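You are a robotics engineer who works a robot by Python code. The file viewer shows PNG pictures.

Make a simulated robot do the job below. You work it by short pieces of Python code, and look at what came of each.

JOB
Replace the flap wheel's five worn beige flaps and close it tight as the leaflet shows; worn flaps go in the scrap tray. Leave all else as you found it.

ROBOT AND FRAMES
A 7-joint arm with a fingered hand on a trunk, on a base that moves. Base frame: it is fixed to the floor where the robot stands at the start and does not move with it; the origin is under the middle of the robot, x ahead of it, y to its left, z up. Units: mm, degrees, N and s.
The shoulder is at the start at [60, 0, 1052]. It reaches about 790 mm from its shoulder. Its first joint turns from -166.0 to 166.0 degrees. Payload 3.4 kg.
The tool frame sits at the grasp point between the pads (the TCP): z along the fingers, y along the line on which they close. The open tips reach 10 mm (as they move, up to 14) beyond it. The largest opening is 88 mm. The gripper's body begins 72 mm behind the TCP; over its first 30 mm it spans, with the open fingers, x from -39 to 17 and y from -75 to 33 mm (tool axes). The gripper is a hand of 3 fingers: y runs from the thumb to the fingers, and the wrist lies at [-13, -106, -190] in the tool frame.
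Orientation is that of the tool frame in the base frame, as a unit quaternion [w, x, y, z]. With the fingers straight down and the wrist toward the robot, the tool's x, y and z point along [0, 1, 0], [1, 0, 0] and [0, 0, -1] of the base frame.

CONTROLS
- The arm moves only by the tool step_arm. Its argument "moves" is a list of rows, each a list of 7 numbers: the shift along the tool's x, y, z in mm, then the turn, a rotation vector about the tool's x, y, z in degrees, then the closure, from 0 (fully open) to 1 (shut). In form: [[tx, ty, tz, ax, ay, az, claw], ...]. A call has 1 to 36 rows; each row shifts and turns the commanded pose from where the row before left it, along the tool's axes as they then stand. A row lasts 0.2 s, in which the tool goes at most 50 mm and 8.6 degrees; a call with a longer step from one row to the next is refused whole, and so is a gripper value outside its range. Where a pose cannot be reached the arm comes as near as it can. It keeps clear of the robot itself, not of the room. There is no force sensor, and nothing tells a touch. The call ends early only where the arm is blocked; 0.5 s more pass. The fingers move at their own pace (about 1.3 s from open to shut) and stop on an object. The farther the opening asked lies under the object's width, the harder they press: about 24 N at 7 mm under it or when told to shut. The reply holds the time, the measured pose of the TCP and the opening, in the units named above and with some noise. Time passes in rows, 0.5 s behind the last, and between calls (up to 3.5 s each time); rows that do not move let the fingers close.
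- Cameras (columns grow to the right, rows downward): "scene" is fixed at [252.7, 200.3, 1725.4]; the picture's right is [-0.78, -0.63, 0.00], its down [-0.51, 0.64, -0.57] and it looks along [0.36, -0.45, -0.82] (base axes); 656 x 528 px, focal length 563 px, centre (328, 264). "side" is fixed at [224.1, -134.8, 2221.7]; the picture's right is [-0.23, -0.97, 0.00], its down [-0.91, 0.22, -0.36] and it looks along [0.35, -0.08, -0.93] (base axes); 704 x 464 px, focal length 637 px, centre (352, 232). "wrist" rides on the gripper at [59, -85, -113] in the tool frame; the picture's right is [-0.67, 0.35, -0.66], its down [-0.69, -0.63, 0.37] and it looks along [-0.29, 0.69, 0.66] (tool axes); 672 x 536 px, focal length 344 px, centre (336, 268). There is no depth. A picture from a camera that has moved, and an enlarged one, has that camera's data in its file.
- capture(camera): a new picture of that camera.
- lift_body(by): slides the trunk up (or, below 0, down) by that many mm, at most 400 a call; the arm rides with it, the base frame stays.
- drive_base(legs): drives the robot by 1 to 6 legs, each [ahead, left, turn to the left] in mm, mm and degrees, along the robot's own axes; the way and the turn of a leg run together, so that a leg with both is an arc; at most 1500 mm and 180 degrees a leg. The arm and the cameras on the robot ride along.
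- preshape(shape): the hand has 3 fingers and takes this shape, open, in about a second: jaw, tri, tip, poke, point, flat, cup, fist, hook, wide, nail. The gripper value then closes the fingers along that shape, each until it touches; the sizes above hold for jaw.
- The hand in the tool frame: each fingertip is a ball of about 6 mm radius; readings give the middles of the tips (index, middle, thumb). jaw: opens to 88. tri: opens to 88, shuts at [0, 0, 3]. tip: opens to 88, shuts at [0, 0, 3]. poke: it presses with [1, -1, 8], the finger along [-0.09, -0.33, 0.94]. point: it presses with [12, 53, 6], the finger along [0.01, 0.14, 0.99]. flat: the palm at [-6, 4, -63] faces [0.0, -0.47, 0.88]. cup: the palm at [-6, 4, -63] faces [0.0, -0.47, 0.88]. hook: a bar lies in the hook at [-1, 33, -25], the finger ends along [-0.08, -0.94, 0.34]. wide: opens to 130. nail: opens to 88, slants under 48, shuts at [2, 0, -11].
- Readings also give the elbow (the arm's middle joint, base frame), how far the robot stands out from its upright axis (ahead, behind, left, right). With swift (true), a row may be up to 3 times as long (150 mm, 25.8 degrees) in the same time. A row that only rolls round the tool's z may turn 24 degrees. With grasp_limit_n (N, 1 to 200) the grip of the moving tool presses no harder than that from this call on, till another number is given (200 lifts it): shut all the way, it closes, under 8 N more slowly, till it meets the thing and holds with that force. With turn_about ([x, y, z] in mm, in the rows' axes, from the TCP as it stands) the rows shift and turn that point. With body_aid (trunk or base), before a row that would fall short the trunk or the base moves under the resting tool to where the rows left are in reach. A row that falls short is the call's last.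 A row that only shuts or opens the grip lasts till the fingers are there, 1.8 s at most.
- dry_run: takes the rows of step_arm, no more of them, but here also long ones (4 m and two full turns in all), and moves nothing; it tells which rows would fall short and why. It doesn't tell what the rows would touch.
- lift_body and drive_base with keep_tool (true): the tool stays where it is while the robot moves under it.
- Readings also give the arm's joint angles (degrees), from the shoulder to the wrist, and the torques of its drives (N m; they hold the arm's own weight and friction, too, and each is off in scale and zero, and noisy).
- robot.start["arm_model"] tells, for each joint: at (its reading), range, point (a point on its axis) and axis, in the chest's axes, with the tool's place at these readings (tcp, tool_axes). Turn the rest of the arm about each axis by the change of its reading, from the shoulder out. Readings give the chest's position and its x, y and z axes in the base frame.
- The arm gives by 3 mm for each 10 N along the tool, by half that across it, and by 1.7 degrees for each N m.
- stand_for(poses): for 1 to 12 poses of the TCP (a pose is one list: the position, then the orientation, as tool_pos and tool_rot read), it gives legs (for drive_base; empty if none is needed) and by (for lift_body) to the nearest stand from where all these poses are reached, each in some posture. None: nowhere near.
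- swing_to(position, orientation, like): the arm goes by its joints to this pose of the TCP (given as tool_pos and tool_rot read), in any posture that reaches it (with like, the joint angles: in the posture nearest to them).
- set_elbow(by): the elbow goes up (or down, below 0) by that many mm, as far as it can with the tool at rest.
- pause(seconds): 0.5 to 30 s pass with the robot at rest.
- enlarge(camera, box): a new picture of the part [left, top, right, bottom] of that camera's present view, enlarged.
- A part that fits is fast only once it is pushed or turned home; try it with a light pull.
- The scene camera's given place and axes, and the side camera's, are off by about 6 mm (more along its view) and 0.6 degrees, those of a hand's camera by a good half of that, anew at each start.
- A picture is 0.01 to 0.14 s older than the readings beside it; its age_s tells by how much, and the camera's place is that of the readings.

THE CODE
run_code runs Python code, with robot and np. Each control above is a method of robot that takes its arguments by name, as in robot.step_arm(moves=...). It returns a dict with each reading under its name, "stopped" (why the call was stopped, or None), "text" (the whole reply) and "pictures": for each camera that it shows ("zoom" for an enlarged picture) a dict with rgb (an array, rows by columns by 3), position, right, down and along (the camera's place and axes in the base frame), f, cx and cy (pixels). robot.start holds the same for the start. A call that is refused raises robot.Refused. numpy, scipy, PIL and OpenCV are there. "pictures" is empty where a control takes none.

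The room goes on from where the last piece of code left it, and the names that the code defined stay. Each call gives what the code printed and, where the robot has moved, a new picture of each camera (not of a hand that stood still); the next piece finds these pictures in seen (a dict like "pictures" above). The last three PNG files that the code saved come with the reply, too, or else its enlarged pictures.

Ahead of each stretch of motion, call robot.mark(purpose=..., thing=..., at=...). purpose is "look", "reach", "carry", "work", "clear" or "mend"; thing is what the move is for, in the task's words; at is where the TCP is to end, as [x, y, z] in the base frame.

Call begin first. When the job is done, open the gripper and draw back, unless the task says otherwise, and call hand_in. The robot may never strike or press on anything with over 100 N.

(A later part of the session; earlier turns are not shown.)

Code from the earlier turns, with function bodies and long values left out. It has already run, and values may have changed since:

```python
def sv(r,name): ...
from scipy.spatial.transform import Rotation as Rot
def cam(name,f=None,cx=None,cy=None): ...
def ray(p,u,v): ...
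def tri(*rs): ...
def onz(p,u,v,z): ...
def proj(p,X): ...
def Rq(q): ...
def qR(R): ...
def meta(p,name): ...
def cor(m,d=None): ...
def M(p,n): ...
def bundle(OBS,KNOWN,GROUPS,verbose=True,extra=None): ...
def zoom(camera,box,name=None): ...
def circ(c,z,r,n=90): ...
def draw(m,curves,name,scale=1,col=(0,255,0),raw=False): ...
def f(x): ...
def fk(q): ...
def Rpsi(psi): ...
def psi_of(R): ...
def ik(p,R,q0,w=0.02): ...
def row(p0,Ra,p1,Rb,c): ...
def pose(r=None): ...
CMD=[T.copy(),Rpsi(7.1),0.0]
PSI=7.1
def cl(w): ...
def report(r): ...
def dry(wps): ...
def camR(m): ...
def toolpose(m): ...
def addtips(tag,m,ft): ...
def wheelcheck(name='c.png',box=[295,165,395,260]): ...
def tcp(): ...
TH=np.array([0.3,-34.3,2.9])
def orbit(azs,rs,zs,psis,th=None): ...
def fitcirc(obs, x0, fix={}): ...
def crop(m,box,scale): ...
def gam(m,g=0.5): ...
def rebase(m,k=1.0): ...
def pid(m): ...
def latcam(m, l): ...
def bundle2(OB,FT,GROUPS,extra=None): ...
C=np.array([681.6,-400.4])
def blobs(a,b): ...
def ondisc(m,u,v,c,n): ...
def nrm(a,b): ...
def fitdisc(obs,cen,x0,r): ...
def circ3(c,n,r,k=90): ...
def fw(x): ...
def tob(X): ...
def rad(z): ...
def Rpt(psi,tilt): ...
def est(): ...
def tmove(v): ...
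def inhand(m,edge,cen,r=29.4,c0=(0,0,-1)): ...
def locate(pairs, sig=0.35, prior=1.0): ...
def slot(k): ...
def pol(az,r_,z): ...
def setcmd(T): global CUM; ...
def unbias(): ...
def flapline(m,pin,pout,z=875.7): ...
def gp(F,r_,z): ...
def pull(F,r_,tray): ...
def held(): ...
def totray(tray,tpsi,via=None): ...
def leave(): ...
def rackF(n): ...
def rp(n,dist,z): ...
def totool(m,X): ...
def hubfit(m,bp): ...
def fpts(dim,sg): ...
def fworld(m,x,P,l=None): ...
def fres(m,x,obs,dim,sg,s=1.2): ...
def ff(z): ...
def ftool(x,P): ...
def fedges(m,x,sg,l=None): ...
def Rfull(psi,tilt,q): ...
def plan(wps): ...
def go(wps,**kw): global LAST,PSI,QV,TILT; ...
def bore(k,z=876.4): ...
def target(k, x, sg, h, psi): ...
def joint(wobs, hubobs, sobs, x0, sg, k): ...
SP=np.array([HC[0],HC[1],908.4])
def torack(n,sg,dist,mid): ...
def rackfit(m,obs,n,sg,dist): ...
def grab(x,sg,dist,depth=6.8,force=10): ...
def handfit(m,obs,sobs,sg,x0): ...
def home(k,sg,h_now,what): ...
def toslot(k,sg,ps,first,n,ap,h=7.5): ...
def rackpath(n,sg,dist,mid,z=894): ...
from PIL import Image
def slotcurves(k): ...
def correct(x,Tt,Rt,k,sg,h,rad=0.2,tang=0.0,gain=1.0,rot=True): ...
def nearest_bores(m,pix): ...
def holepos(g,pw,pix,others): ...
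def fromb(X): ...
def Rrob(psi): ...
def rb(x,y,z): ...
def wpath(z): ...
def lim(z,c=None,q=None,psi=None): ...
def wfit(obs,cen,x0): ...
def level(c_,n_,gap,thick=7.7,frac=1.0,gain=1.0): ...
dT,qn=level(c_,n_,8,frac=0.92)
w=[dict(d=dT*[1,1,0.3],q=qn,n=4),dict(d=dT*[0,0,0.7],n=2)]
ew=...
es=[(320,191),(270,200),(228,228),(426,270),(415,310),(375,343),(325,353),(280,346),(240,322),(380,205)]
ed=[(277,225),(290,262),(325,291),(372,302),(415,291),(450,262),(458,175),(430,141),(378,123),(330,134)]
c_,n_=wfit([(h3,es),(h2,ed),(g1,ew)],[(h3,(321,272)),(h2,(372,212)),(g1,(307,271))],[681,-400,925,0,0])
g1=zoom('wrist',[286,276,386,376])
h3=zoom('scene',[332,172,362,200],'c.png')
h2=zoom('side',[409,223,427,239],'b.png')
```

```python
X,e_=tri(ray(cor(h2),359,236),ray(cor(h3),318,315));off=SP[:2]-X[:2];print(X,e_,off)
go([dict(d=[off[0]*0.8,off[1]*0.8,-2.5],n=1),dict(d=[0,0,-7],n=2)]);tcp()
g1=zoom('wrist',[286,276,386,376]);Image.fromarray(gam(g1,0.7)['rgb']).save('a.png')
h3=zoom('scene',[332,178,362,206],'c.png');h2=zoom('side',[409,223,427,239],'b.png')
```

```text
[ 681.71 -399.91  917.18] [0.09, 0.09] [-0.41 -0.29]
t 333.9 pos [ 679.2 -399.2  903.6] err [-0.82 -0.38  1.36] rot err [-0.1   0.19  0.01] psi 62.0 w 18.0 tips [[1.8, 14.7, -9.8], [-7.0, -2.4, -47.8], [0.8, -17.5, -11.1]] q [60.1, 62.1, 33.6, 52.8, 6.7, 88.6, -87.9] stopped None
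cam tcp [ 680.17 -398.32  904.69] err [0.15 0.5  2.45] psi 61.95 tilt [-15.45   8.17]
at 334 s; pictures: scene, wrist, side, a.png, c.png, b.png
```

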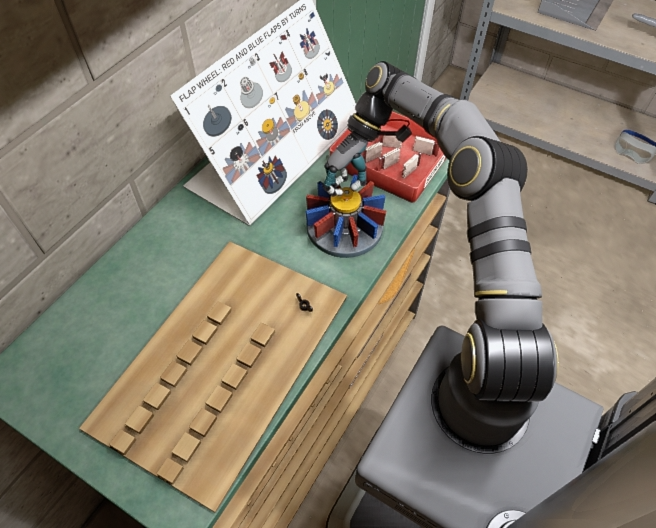

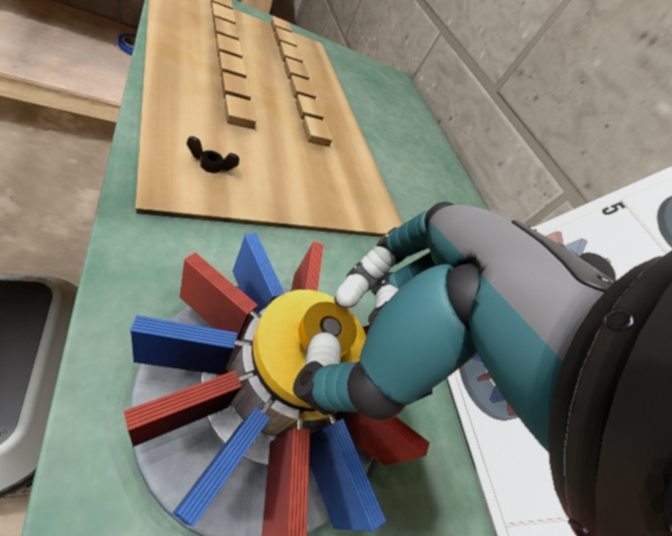

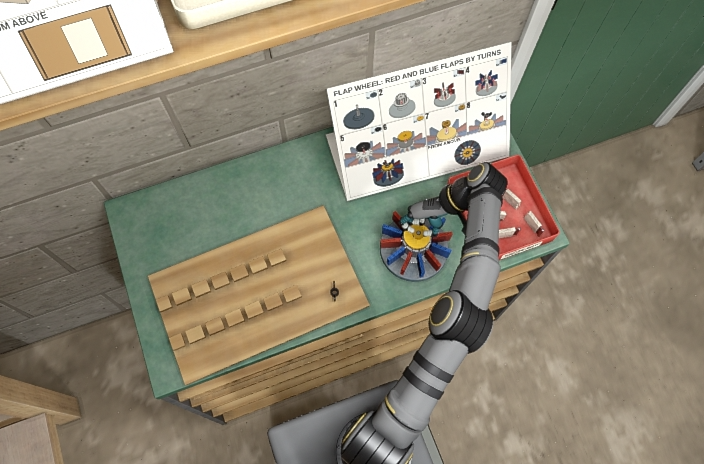

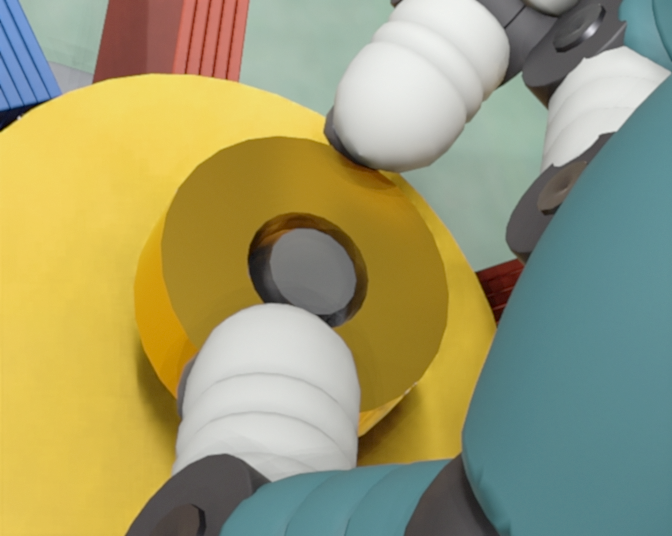

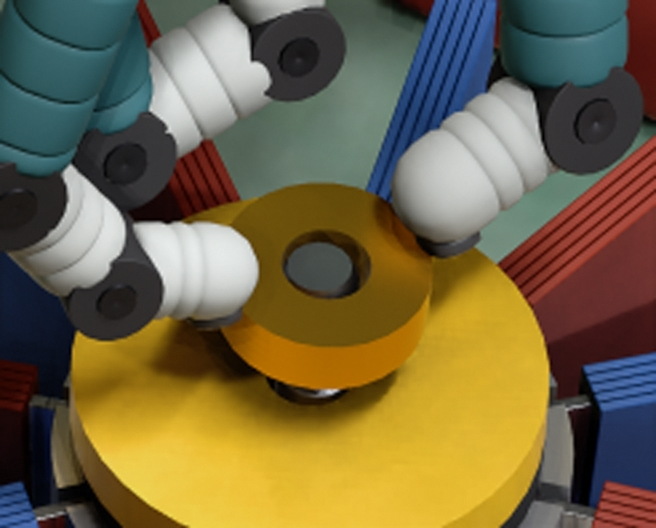

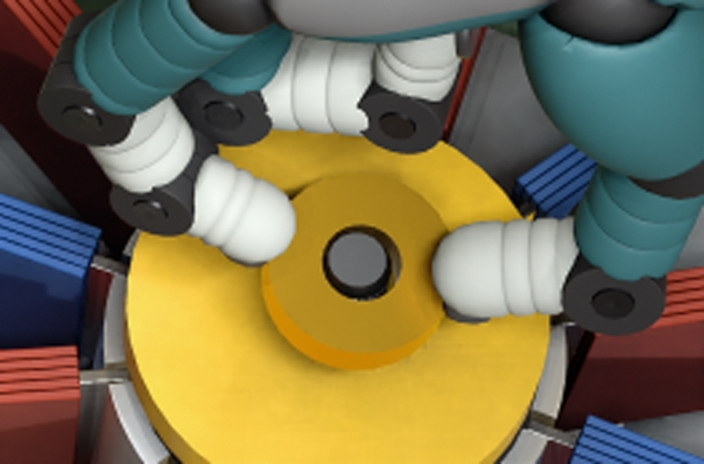

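```python
go([dict(d=[0,0.4,-10.8],n=2)])
robot.mark(purpose='clear',thing='washer',at=[678,-392,940])
go([dict(c=cl(38),n=1),dict(d=[0,0,18],q=[0,15,0],n=1),dict(d=[-1,3,18],q=[0,8,0],n=1),dict(d=[-3,12,12],q=[0,0,0],psi=63,n=1)])
r=robot.preshape(shape='jaw');LAST=r;CMD[2]=0.0;tcp()
h3=zoom('scene',[326,178,370,218],'c.png');s1=zoom('side',[322,276,348,308],'a.png');s2=zoom('scene',[288,286,322,318],'b.png')
```

```text
t 334.8 pos [ 680.  -399.1  891.4] err [-0.02 -0.68 -0.04] rot err [-0.1   0.19  0.01] psi 62.0 w 18.0 tips [[1.8, 14.7, -9.8], [-7.0, -2.4, -47.8], [2.4, -17.0, -11.2]] q [60.0, 62.8, 33.3, 53.5, 6.6, 87.3, -88.4] stopped None
t 337.0 pos [ 675.9 -381.6  941.5] err [-0.12  1.82  2.06] rot err [-0.22  0.05 -0.07] psi 63.0 w 38.2 tips [[1.1, 25.3, -10.0], [-6.8, -2.8, -40.2], [0.0, -26.2, -11.9]] q [72.6, 43.4, 42.3, 80.6, 9.8, 67.8, -98.3] stopped None
cam tcp [ 677.86 -381.81  940.97] err [1.84 1.62 1.53] psi 63.14 tilt [-0.09  0.01]
at 339 s; pictures: scene, wrist, side, c.png, a.png, b.png
```

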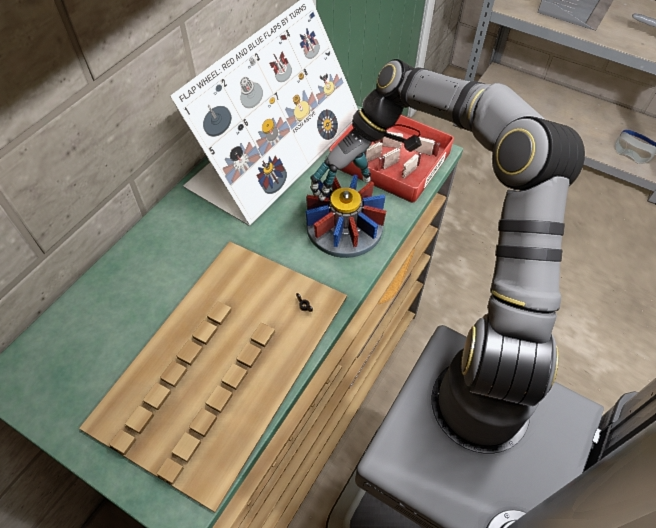

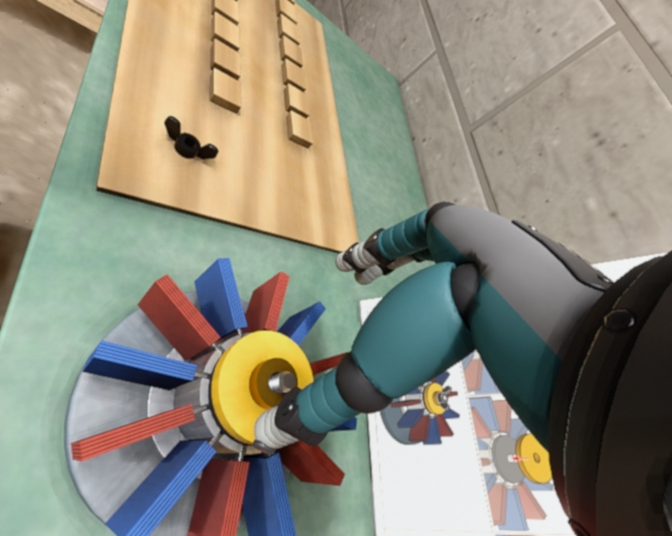

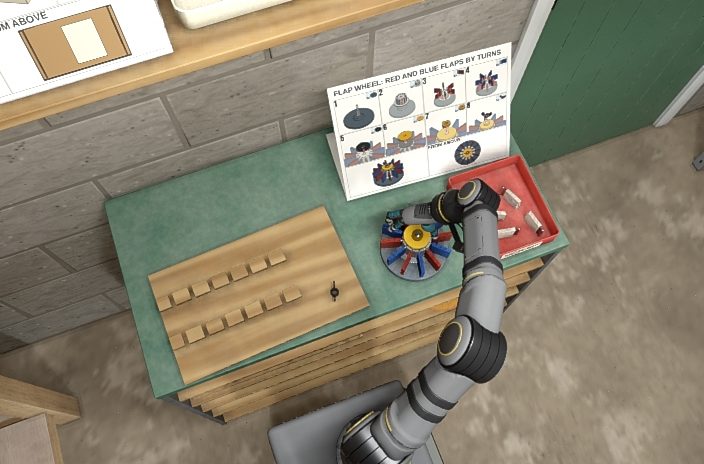

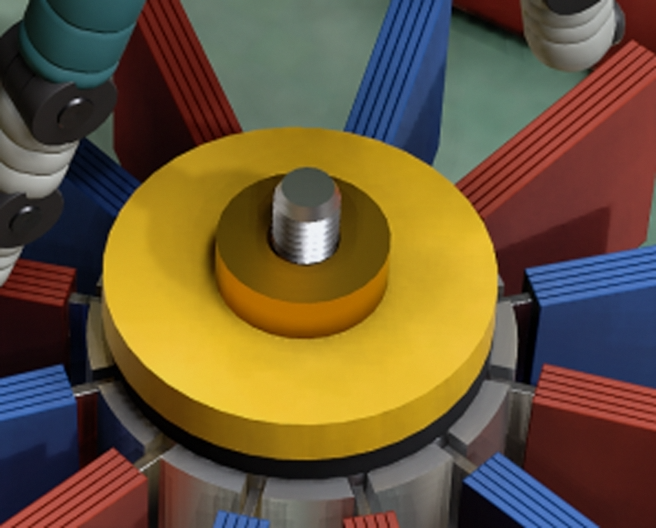

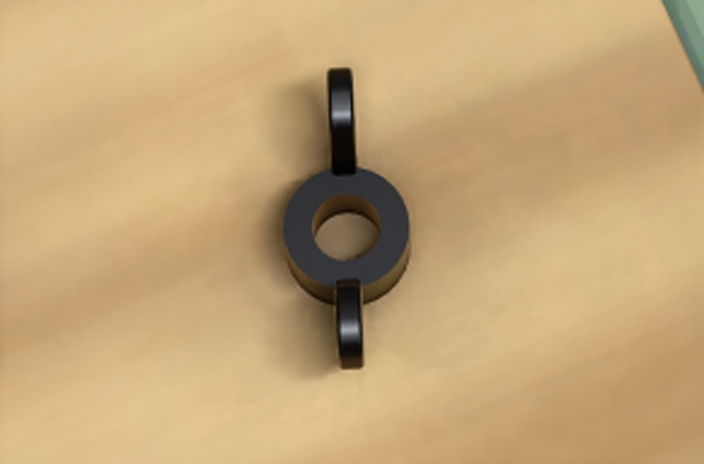

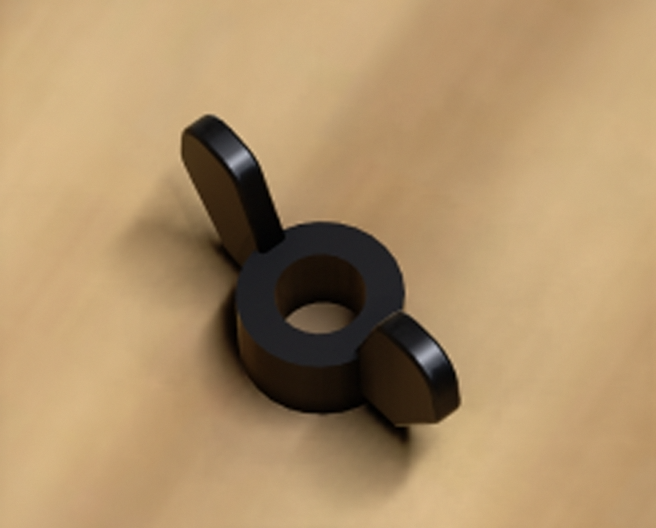

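```python
X,e_=tri(ray(cor(s1),346,228),ray(cor(s2),320,294));print(X,e_,onz(cor(s1),346,228,819.8),onz(cor(s2),320,294,819.8))
a_=onz(cor(s1),340,72,830);b_=onz(cor(s1),351,365,830);waz=np.degrees(np.arctan2(*(a_-b_)[[1,0]]));print(waz)
NB=np.r_[X[:2],819.8]
psn=waz+90
tp=NB-Rpsi(psn)@[-1.0,0,0]
wn=[dict(p=[660,-330,938],psi=72,c=cl(60),n=2),dict(p=tp+[6,-26,75],psi=psn-3,c=cl(34),n=4),dict(p=tp+[0,0,45],psi=psn,n=1),dict(p=tp+[0,0,22],n=2)]
dry(wn)
w2=wn+[dict(p=tp,n=1),dict(p=tp+[0,0,110],n=1),dict(p=[681,-400,930],psi=108,n=2),dict(p=[681,-400,917],n=1),dict(psi=-72,n=9)]
dry(w2);print(TH,C)
```

```text
[ 618.22 -195.17  820.25] [0.04, 0.04] [ 618.4  -195.18  819.8 ] [ 618.36 -195.38  819.8 ]
-10.842107097402216
9 every row is in reach
fingertips at the last pose, as now bent (base frame): [[621.0, -148.0, 839.0], [635.0, -148.0, 838.0], [608.0, -244.0, 841.0]]
23 every row is in reach
fingertips at the last pose, as now bent (base frame): [[701.0, -443.0, 915.0], [688.0, -450.0, 914.0], [666.0, -352.0, 917.0]]
[  0.3 -34.3   2.9] [ 681.6 -400.4]
at 341 s; pictures: scene, wrist, side
```

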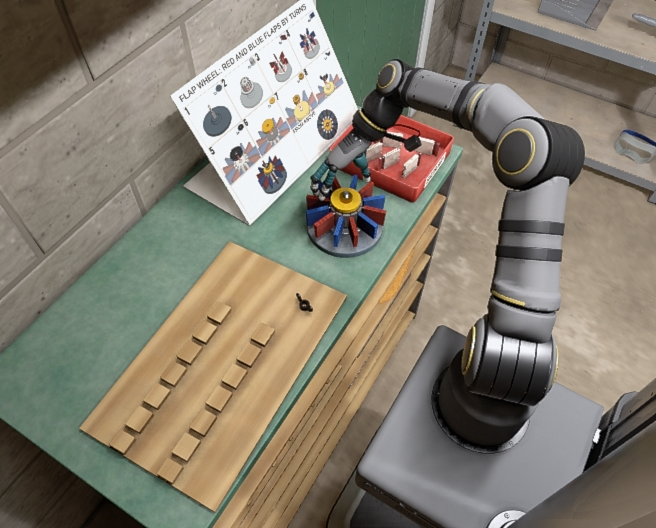

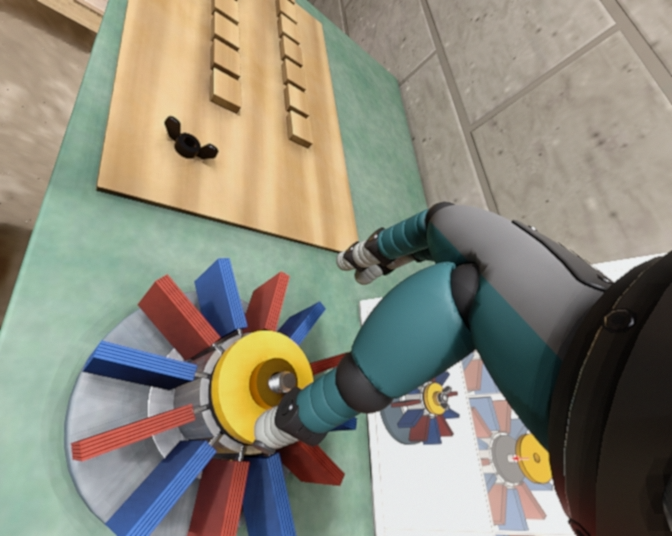

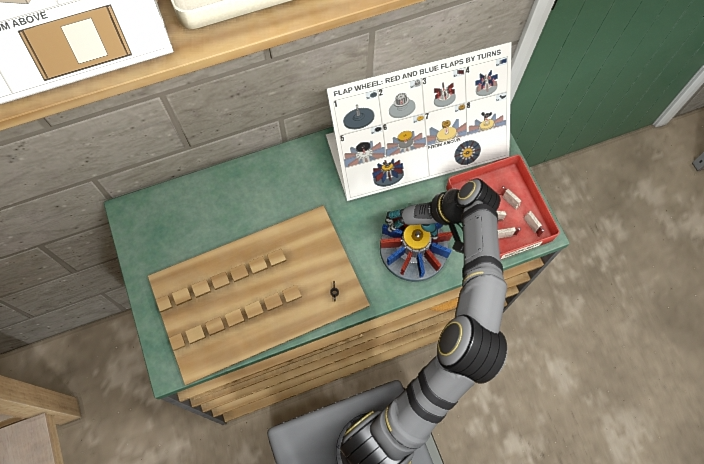

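```python
unbias();robot.mark(purpose='reach',thing='wing nut',at=[float(tp[0]),float(tp[1]),819.])
wn[-1]['p']=tp+[0,0,17]
go(wn);tcp()
g1=zoom('wrist',[250,280,370,400]);draw(gam(g1,0.5),[circ(NB,819.8,9.65),circ(NB,819.8,5.2)],'a.png');print(totool(g1,NB))
s2=zoom('scene',[282,280,328,322],'b.png')
```

```text
t 343.4 pos [ 617.5 -193.6  838. ] err [0.26 1.39 1.2 ] rot err [-0.23  0.02 -0.07] psi 79.2 w 34.4 tips [[5.2, 22.9, 2.7], [-8.9, 22.8, 3.0], [1.0, -23.2, 2.0]] q [66.0, 40.4, 48.2, 115.7, 11.9, 39.9, -105.8] stopped None
cam tcp [ 618.38 -192.34  837.46] err [1.13 2.65 0.66] psi 79.15 tilt [-0.04 -0.31]
[-0.38 -2.72 17.68]
at 343 s; pictures: scene, wrist, side, a.png, b.png
```

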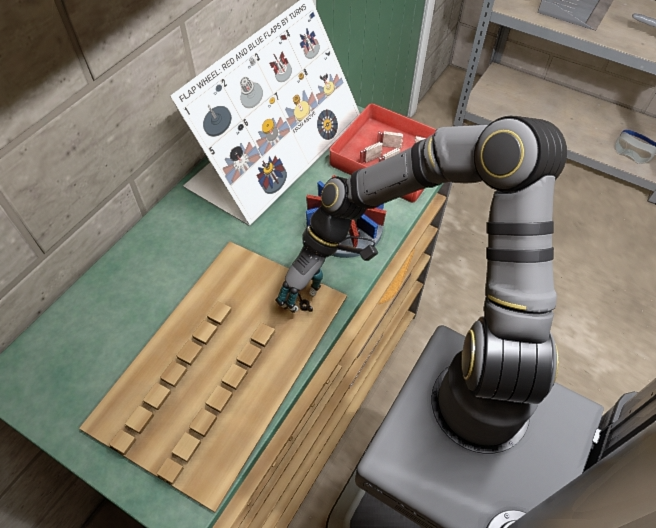

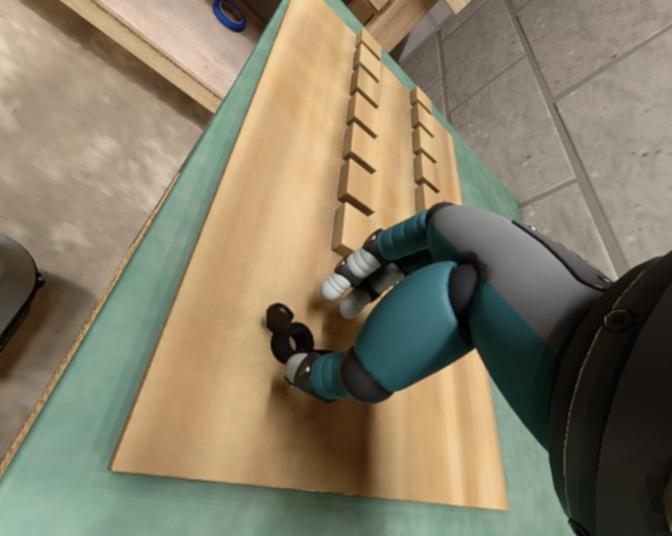

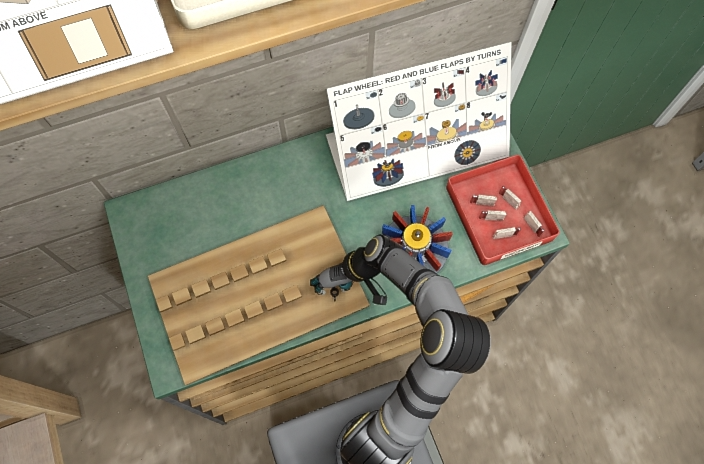

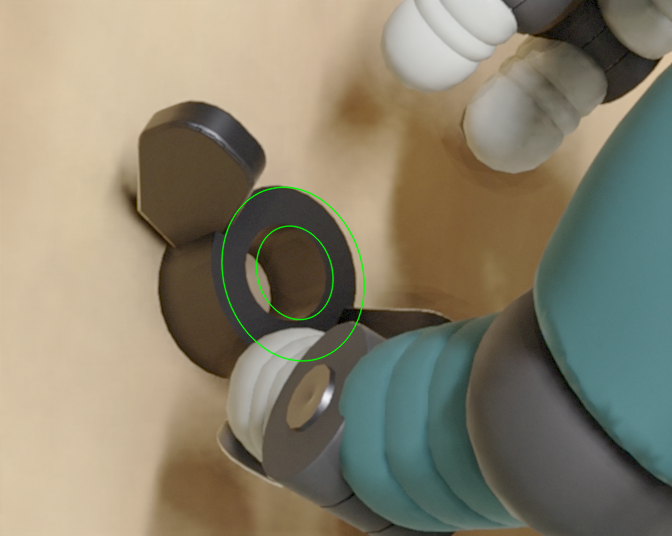

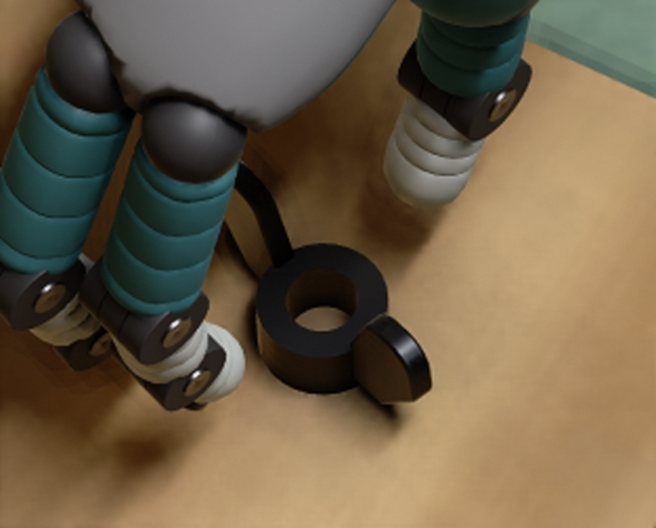

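```python
go([dict(d=tmove([1.5,-2.4,11]),n=1),dict(d=[0,0,-8.4],c=cl(28),n=2),dict(n=1),dict(c=1.0,n=1)],grasp_limit_n=9);tcp()
g1=zoom('wrist',[265,270,385,390]);Image.fromarray(gam(g1,0.5)['rgb']).save('a.png')
assert held()
robot.mark(purpose='carry',thing='wing nut',at=[681,-400,916])
go([dict(d=[0,0,16],n=2)]);tcp()
g2=zoom('wrist',[265,270,385,390]);Image.fromarray(gam(g2,0.5)['rgb']).save('b.png')
s2=zoom('scene',[282,276,328,318],'c.png')
```

```text
t 345.6 pos [ 613.3 -196.9  818.2] err [-2.02  0.16  0.8 ] rot err [-0.23  0.02 -0.07] psi 79.2 w 12.5 tips [[5.6, 11.6, 3.1], [-9.7, 14.3, 2.6], [-0.1, -11.6, 2.2]] q [65.6, 43.4, 46.4, 116.0, 10.6, 37.5, -107.3] stopped None
cam tcp [ 614.3  -197.14  818.98] err [-1.01 -0.08  1.58] psi 79.16 tilt [ 0.04 -0.37]
t 346.6 pos [ 614.8 -196.8  833.8] err [-0.52  0.26  0.4 ] rot err [-0.23  0.02 -0.07] psi 79.2 w 11.7 tips [[5.6, 11.6, 3.1], [-9.8, 13.1, 3.0], [1.4, -12.2, 2.5]] q [66.7, 40.8, 48.0, 116.4, 11.6, 39.3, -106.6] stopped None
cam tcp [ 615.46 -195.31  834.47] err [0.14 1.75 1.07] psi 79.12 tilt [ 0.09 -0.28]
at 347 s; pictures: scene, wrist, side, a.png, b.png, c.png
```

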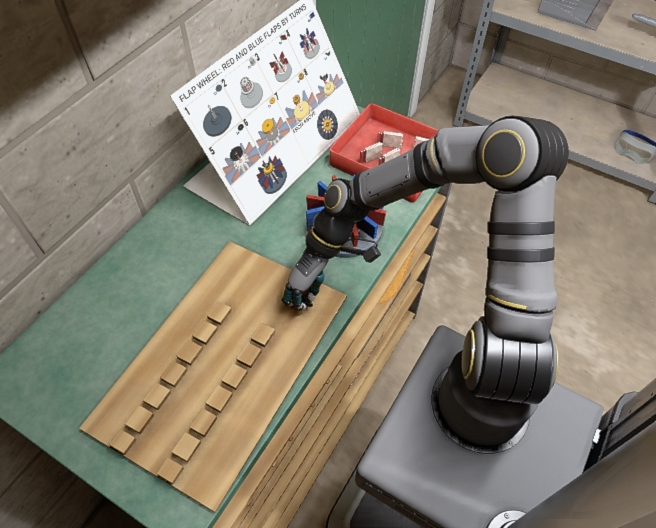

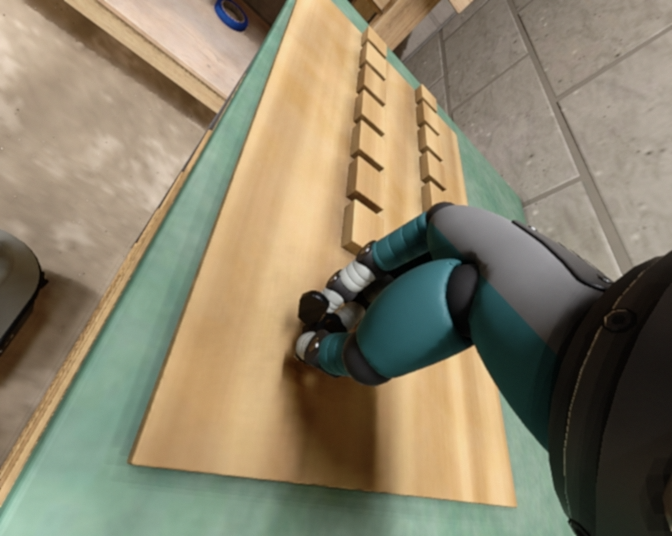

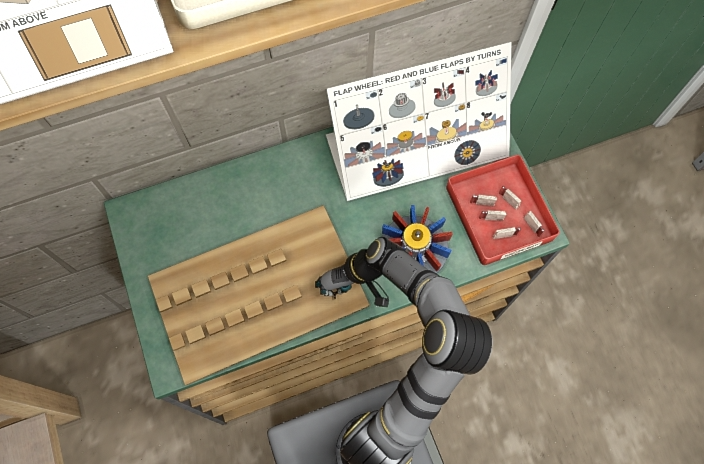

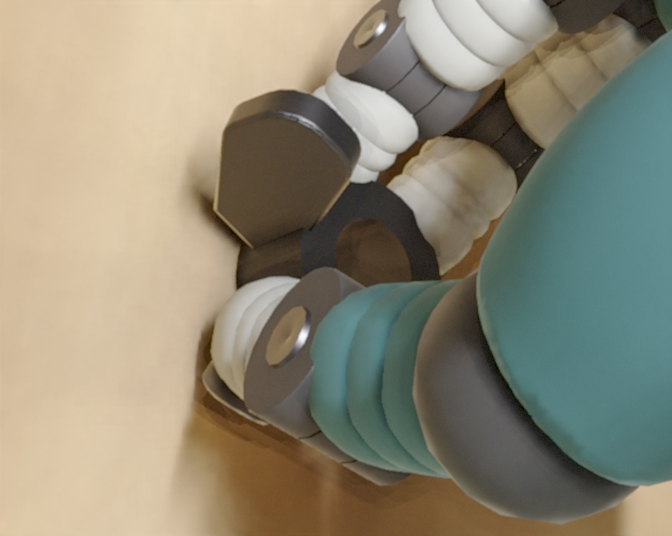

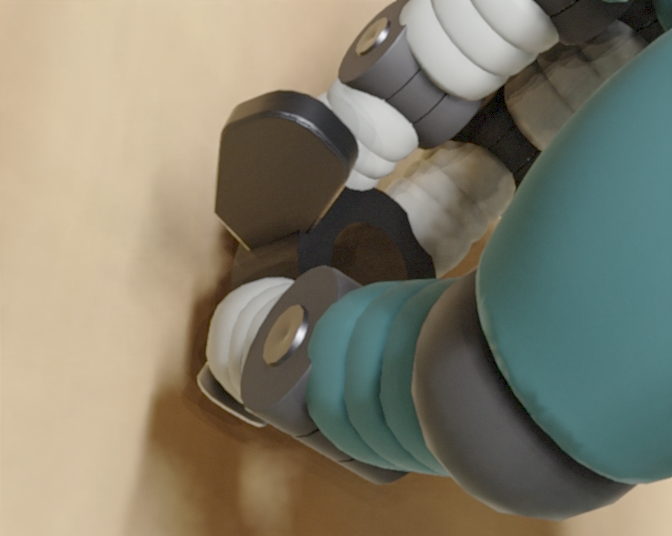

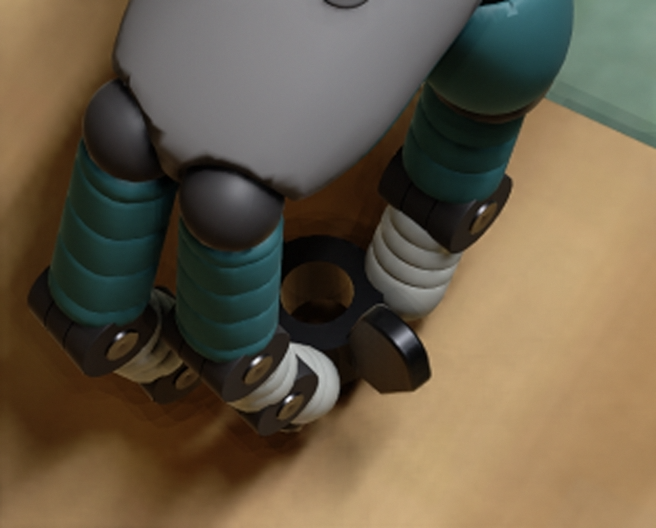

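```python
X,e_=tri(ray(cor(g2),370,272),ray(cor(s2),317,293));NH=totool(g2,X);print(X,e_,NH)
inhand(g2,[(350,188),(378,189),(405,212),(422,242),(435,275),(300,240),(298,270)],(370,272),r=9.65,c0=(-2,0,-1))
psn=75;tp=SP+[0,0,6+11.1]-Rpsi(psn)@NH;unbias()
w=[dict(d=[2,-8,32],n=1),dict(p=[630,-250,915],n=2),dict(p=tp+[-14,42,16],psi=psn,n=3),dict(p=tp+[-2,6,13],n=1),dict(p=tp+[0,0,8],n=1),dict(p=tp,n=2)]
dry(w);go(w);tcp()
g1=zoom('wrist',[265,270,385,390]);Image.fromarray(gam(g1,0.55)['rgb']).save('a.png')
h3=zoom('scene',[332,172,362,200]);Image.fromarray(gam(h3,0.7)['rgb']).save('c.png');h2=zoom('side',[409,223,427,239]);Image.fromarray(gam(h2,0.7)['rgb']).save('b.png')
```

```text
[ 618.95 -195.53  835.79] [0.21, 0.21] [-3.47  0.44 -1.31]
in hand [-5.35  2.74  1.79] [-0.01 -0.02 -1.  ] 0.33
10 every row is in reach
fingertips at the last pose, as now bent (base frame): [[676.0, -387.0, 922.0], [690.0, -389.0, 922.0], [674.0, -411.0, 923.0]]
t 349.0 pos [ 678.3 -399.9  923.6] err [ 0.46 -0.17 -0.59] rot err [ 0.11 -0.01  0.3 ] psi 75.0 w 11.7 tips [[5.0, 10.9, 3.2], [-10.0, 13.2, 2.9], [0.8, -10.7, 2.2]] q [68.3, 51.9, 40.5, 68.9, 4.8, 78.2, -107.0] stopped None
cam tcp [ 679.29 -398.44  923.49] err [ 1.45  1.28 -0.7 ] psi 75.29 tilt [0.07 0.17]
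at 349 s; pictures: scene, wrist, side, a.png, c.png, b.png
```

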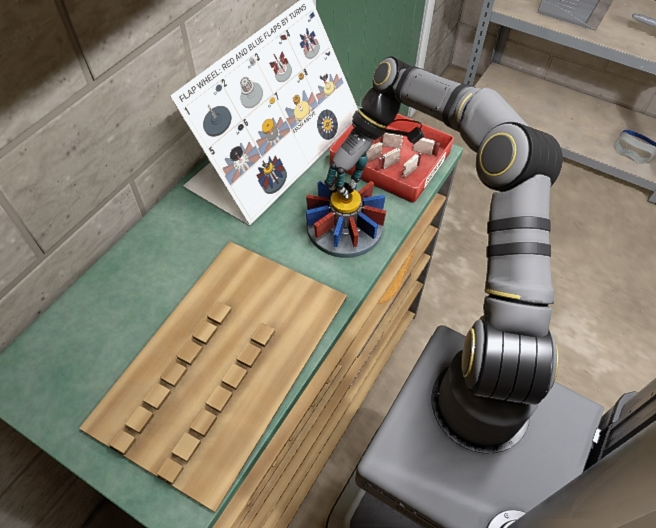

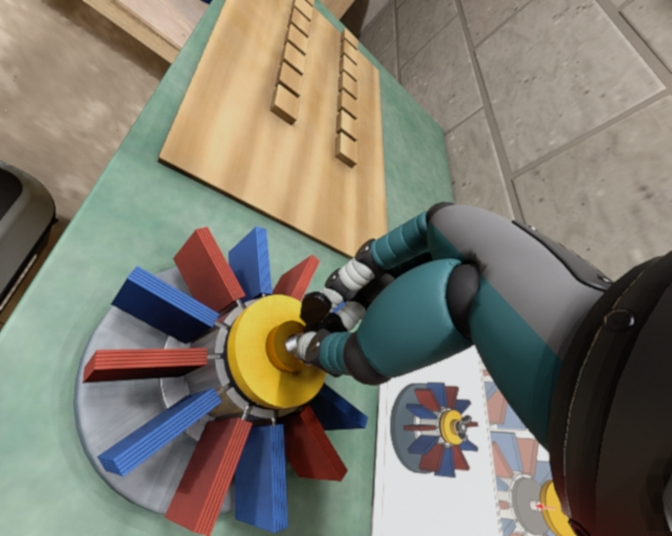

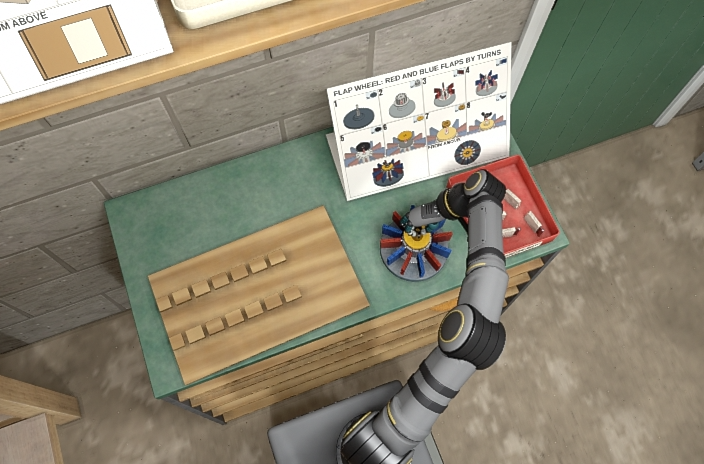

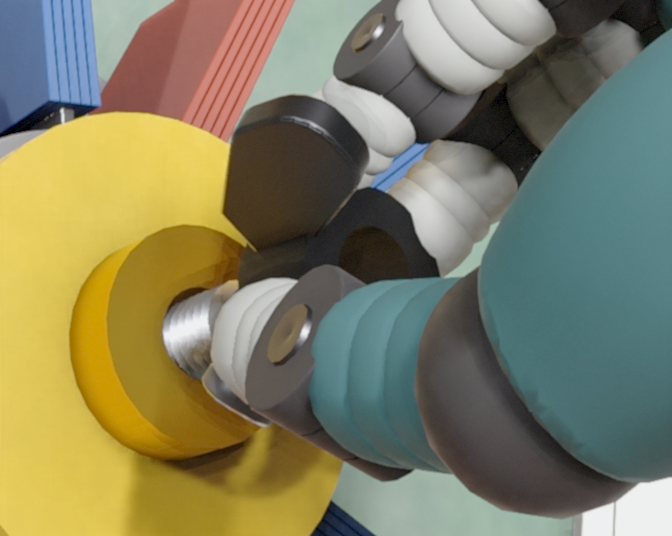

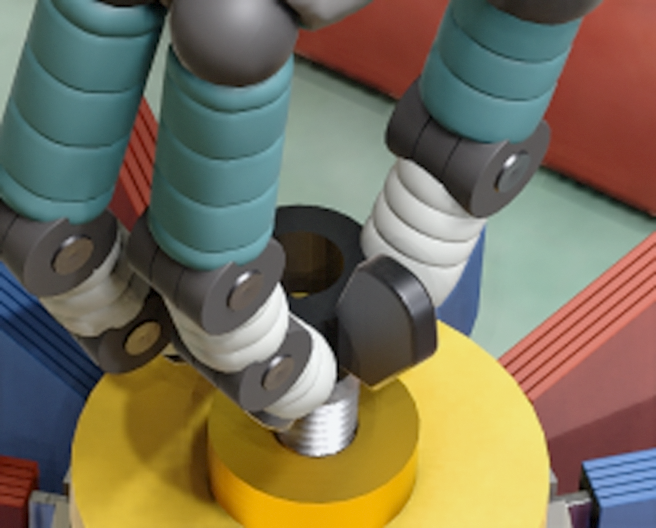

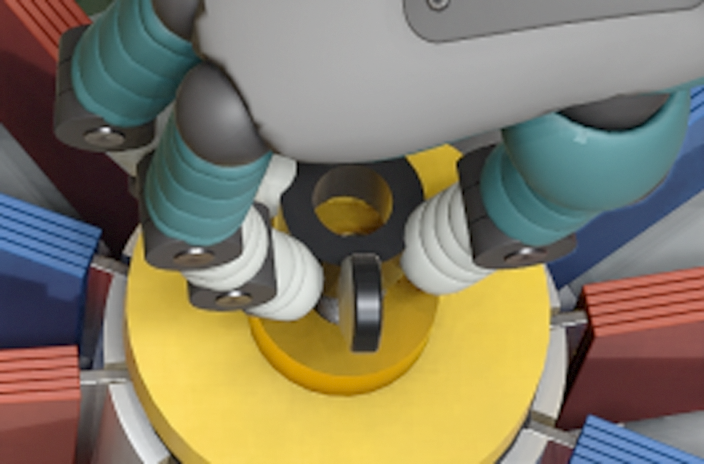

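```python
X,e_=tri(ray(cor(h2),352,200),ray(cor(h3),301,262));print(X,e_,X-SP,totool(g1,X))
X2,e_=tri(ray(cor(h2),352,200),ray(cor(h3),301,262),ray(cor(g1),378,277));print(X2,e_)
cv=[circ(X,X[2],9.65),circ(X,X[2],5.2),circ(X,X[2]-11.1,5.2),circ(X,X[2]-11.1,9.65)]
draw(gam(h2,0.6),cv,'b.png');draw(gam(h3,0.6),cv,'c.png');draw(gam(g1,0.5),cv+[circ(SP,908.4,4)],'a.png')
```

```text
[ 683.71 -398.57  926.31] [0.17, 0.17] [ 2.41  1.63 17.91] [-4.32  1.   -2.81]
[ 684.07 -399.05  925.24] [0.35, 0.28, 0.22]
at 349 s; pictures: b.png, c.png, a.png
```

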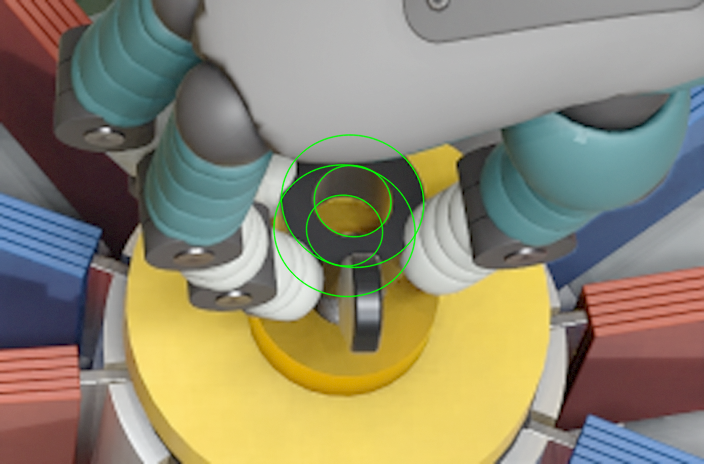

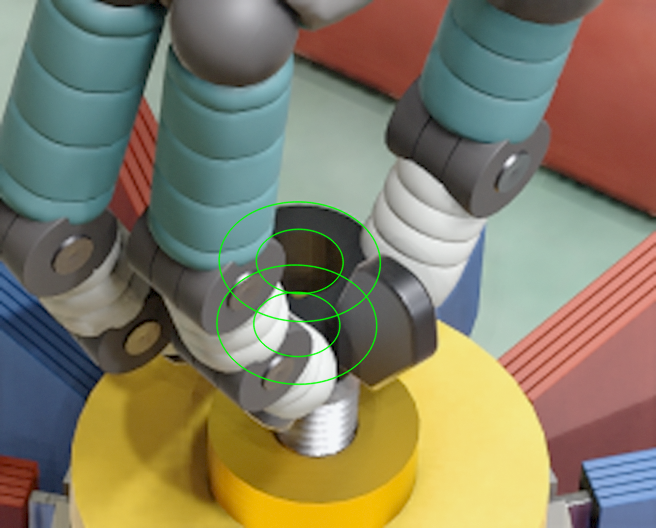

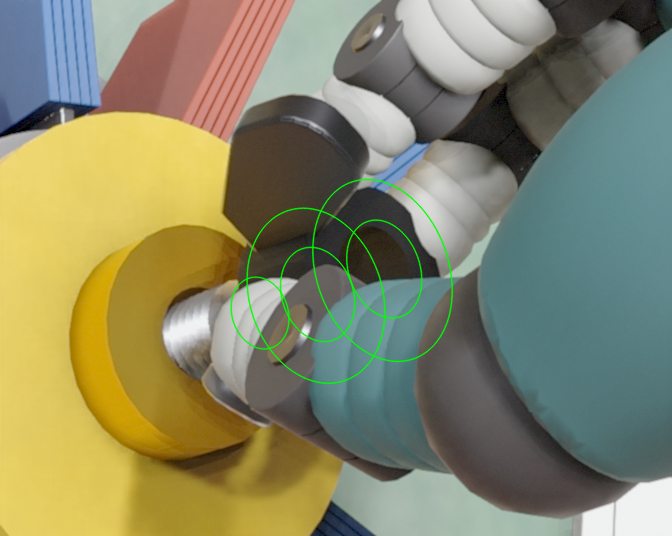

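```python
go([dict(d=[-2.2,-1.1,-1.8],n=1),dict(d=[0,0,-2.8],n=1)]);tcp()
g1=zoom('wrist',[265,270,385,390]);Image.fromarray(gam(g1,0.55)['rgb']).save('a.png')
h3=zoom('scene',[332,172,362,200]);h2=zoom('side',[409,223,427,239])
X=SP+[0,0,12.9];cv=[circ(X,X[2],9.65),circ(X,X[2],5.2)]
draw(gam(h2,0.6),cv,'b.png');draw(gam(h3,0.6),cv,'c.png');print(proj(cor(h2),X),proj(cor(h3),X))
```

```text
t 349.7 pos [ 676.4 -400.5  919.9] err [0.76 0.33 0.31] rot err [ 0.11 -0.01  0.18] psi 75.0 w 11.7 tips [[5.0, 10.9, 3.2], [-10.0, 13.2, 2.9], [0.8, -10.7, 2.2]] q [68.8, 51.8, 40.5, 69.7, 4.8, 77.6, -107.4] stopped None
cam tcp [ 676.41 -399.78  921.99] err [0.77 1.05 2.4 ] psi 75.19 tilt [ 0.17 -0.04]
[365.25 227.92] [322.6  291.55]
at 350 s; pictures: scene, wrist, side, a.png, b.png, c.png
```

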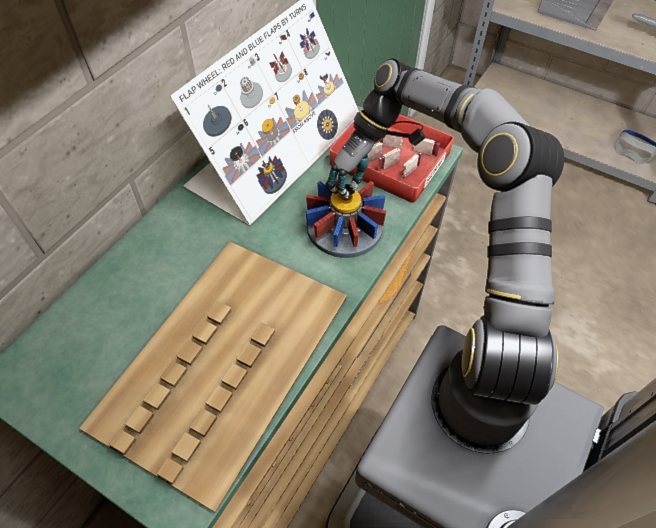

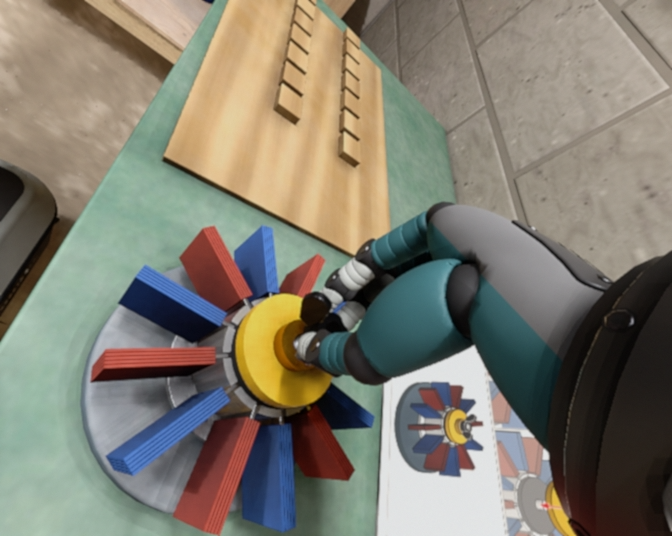

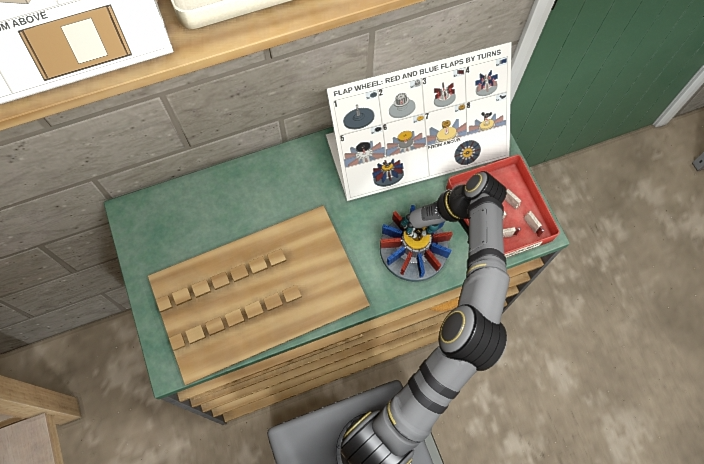

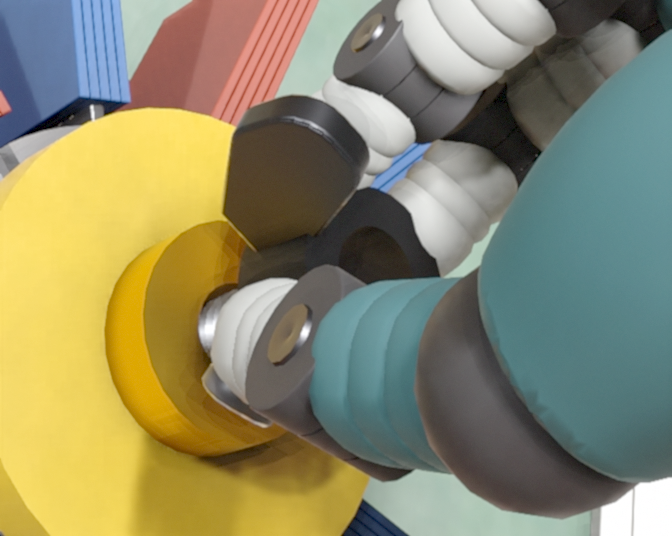

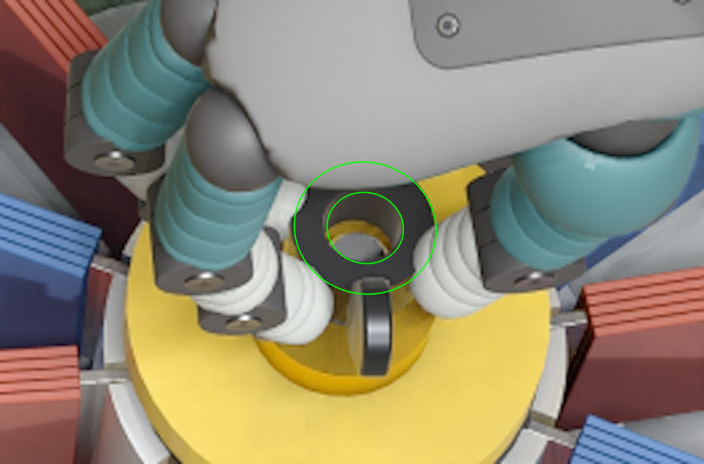

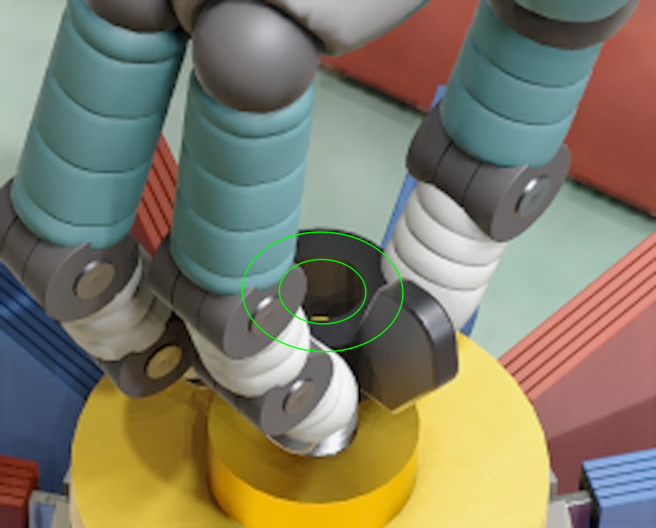

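```python
go([dict(d=[0,-0.1,-7.5],n=3)]);tcp()
g1=zoom('wrist',[265,270,385,390]);Image.fromarray(gam(g1,0.55)['rgb']).save('a.png')
h3=zoom('scene',[332,172,362,200]);h2=zoom('side',[409,223,427,239])
X=SP+[0,0,7.3];cv=[circ(X,X[2],9.65),circ(X,X[2],5.2)]
draw(gam(h2,0.6),cv,'b.png');draw(gam(h3,0.6),cv,'c.png');print(proj(cor(h2),X),proj(cor(h3),X),LAST['joint torques'])
```

```text
t 350.6 pos [ 676.4 -401.5  913.3] err [ 0.76 -0.57  1.21] rot err [-0.01 -0.11  0.18] psi 75.0 w 11.7 tips [[5.0, 10.9, 3.2], [-10.0, 13.2, 2.9], [0.8, -10.7, 2.2]] q [68.6, 52.6, 40.2, 69.6, 4.6, 77.0, -107.8] stopped None
cam tcp [ 677.87 -400.74  913.92] err [2.24 0.19 1.82] psi 75.18 tilt [0.15 0.1 ]
[361.12 242.73] [321.03 323.19] [0.17, -12.67, 2.97, -3.37, 0.39, -0.04, -0.06]
at 351 s; pictures: scene, wrist, side, a.png, b.png, c.png
```

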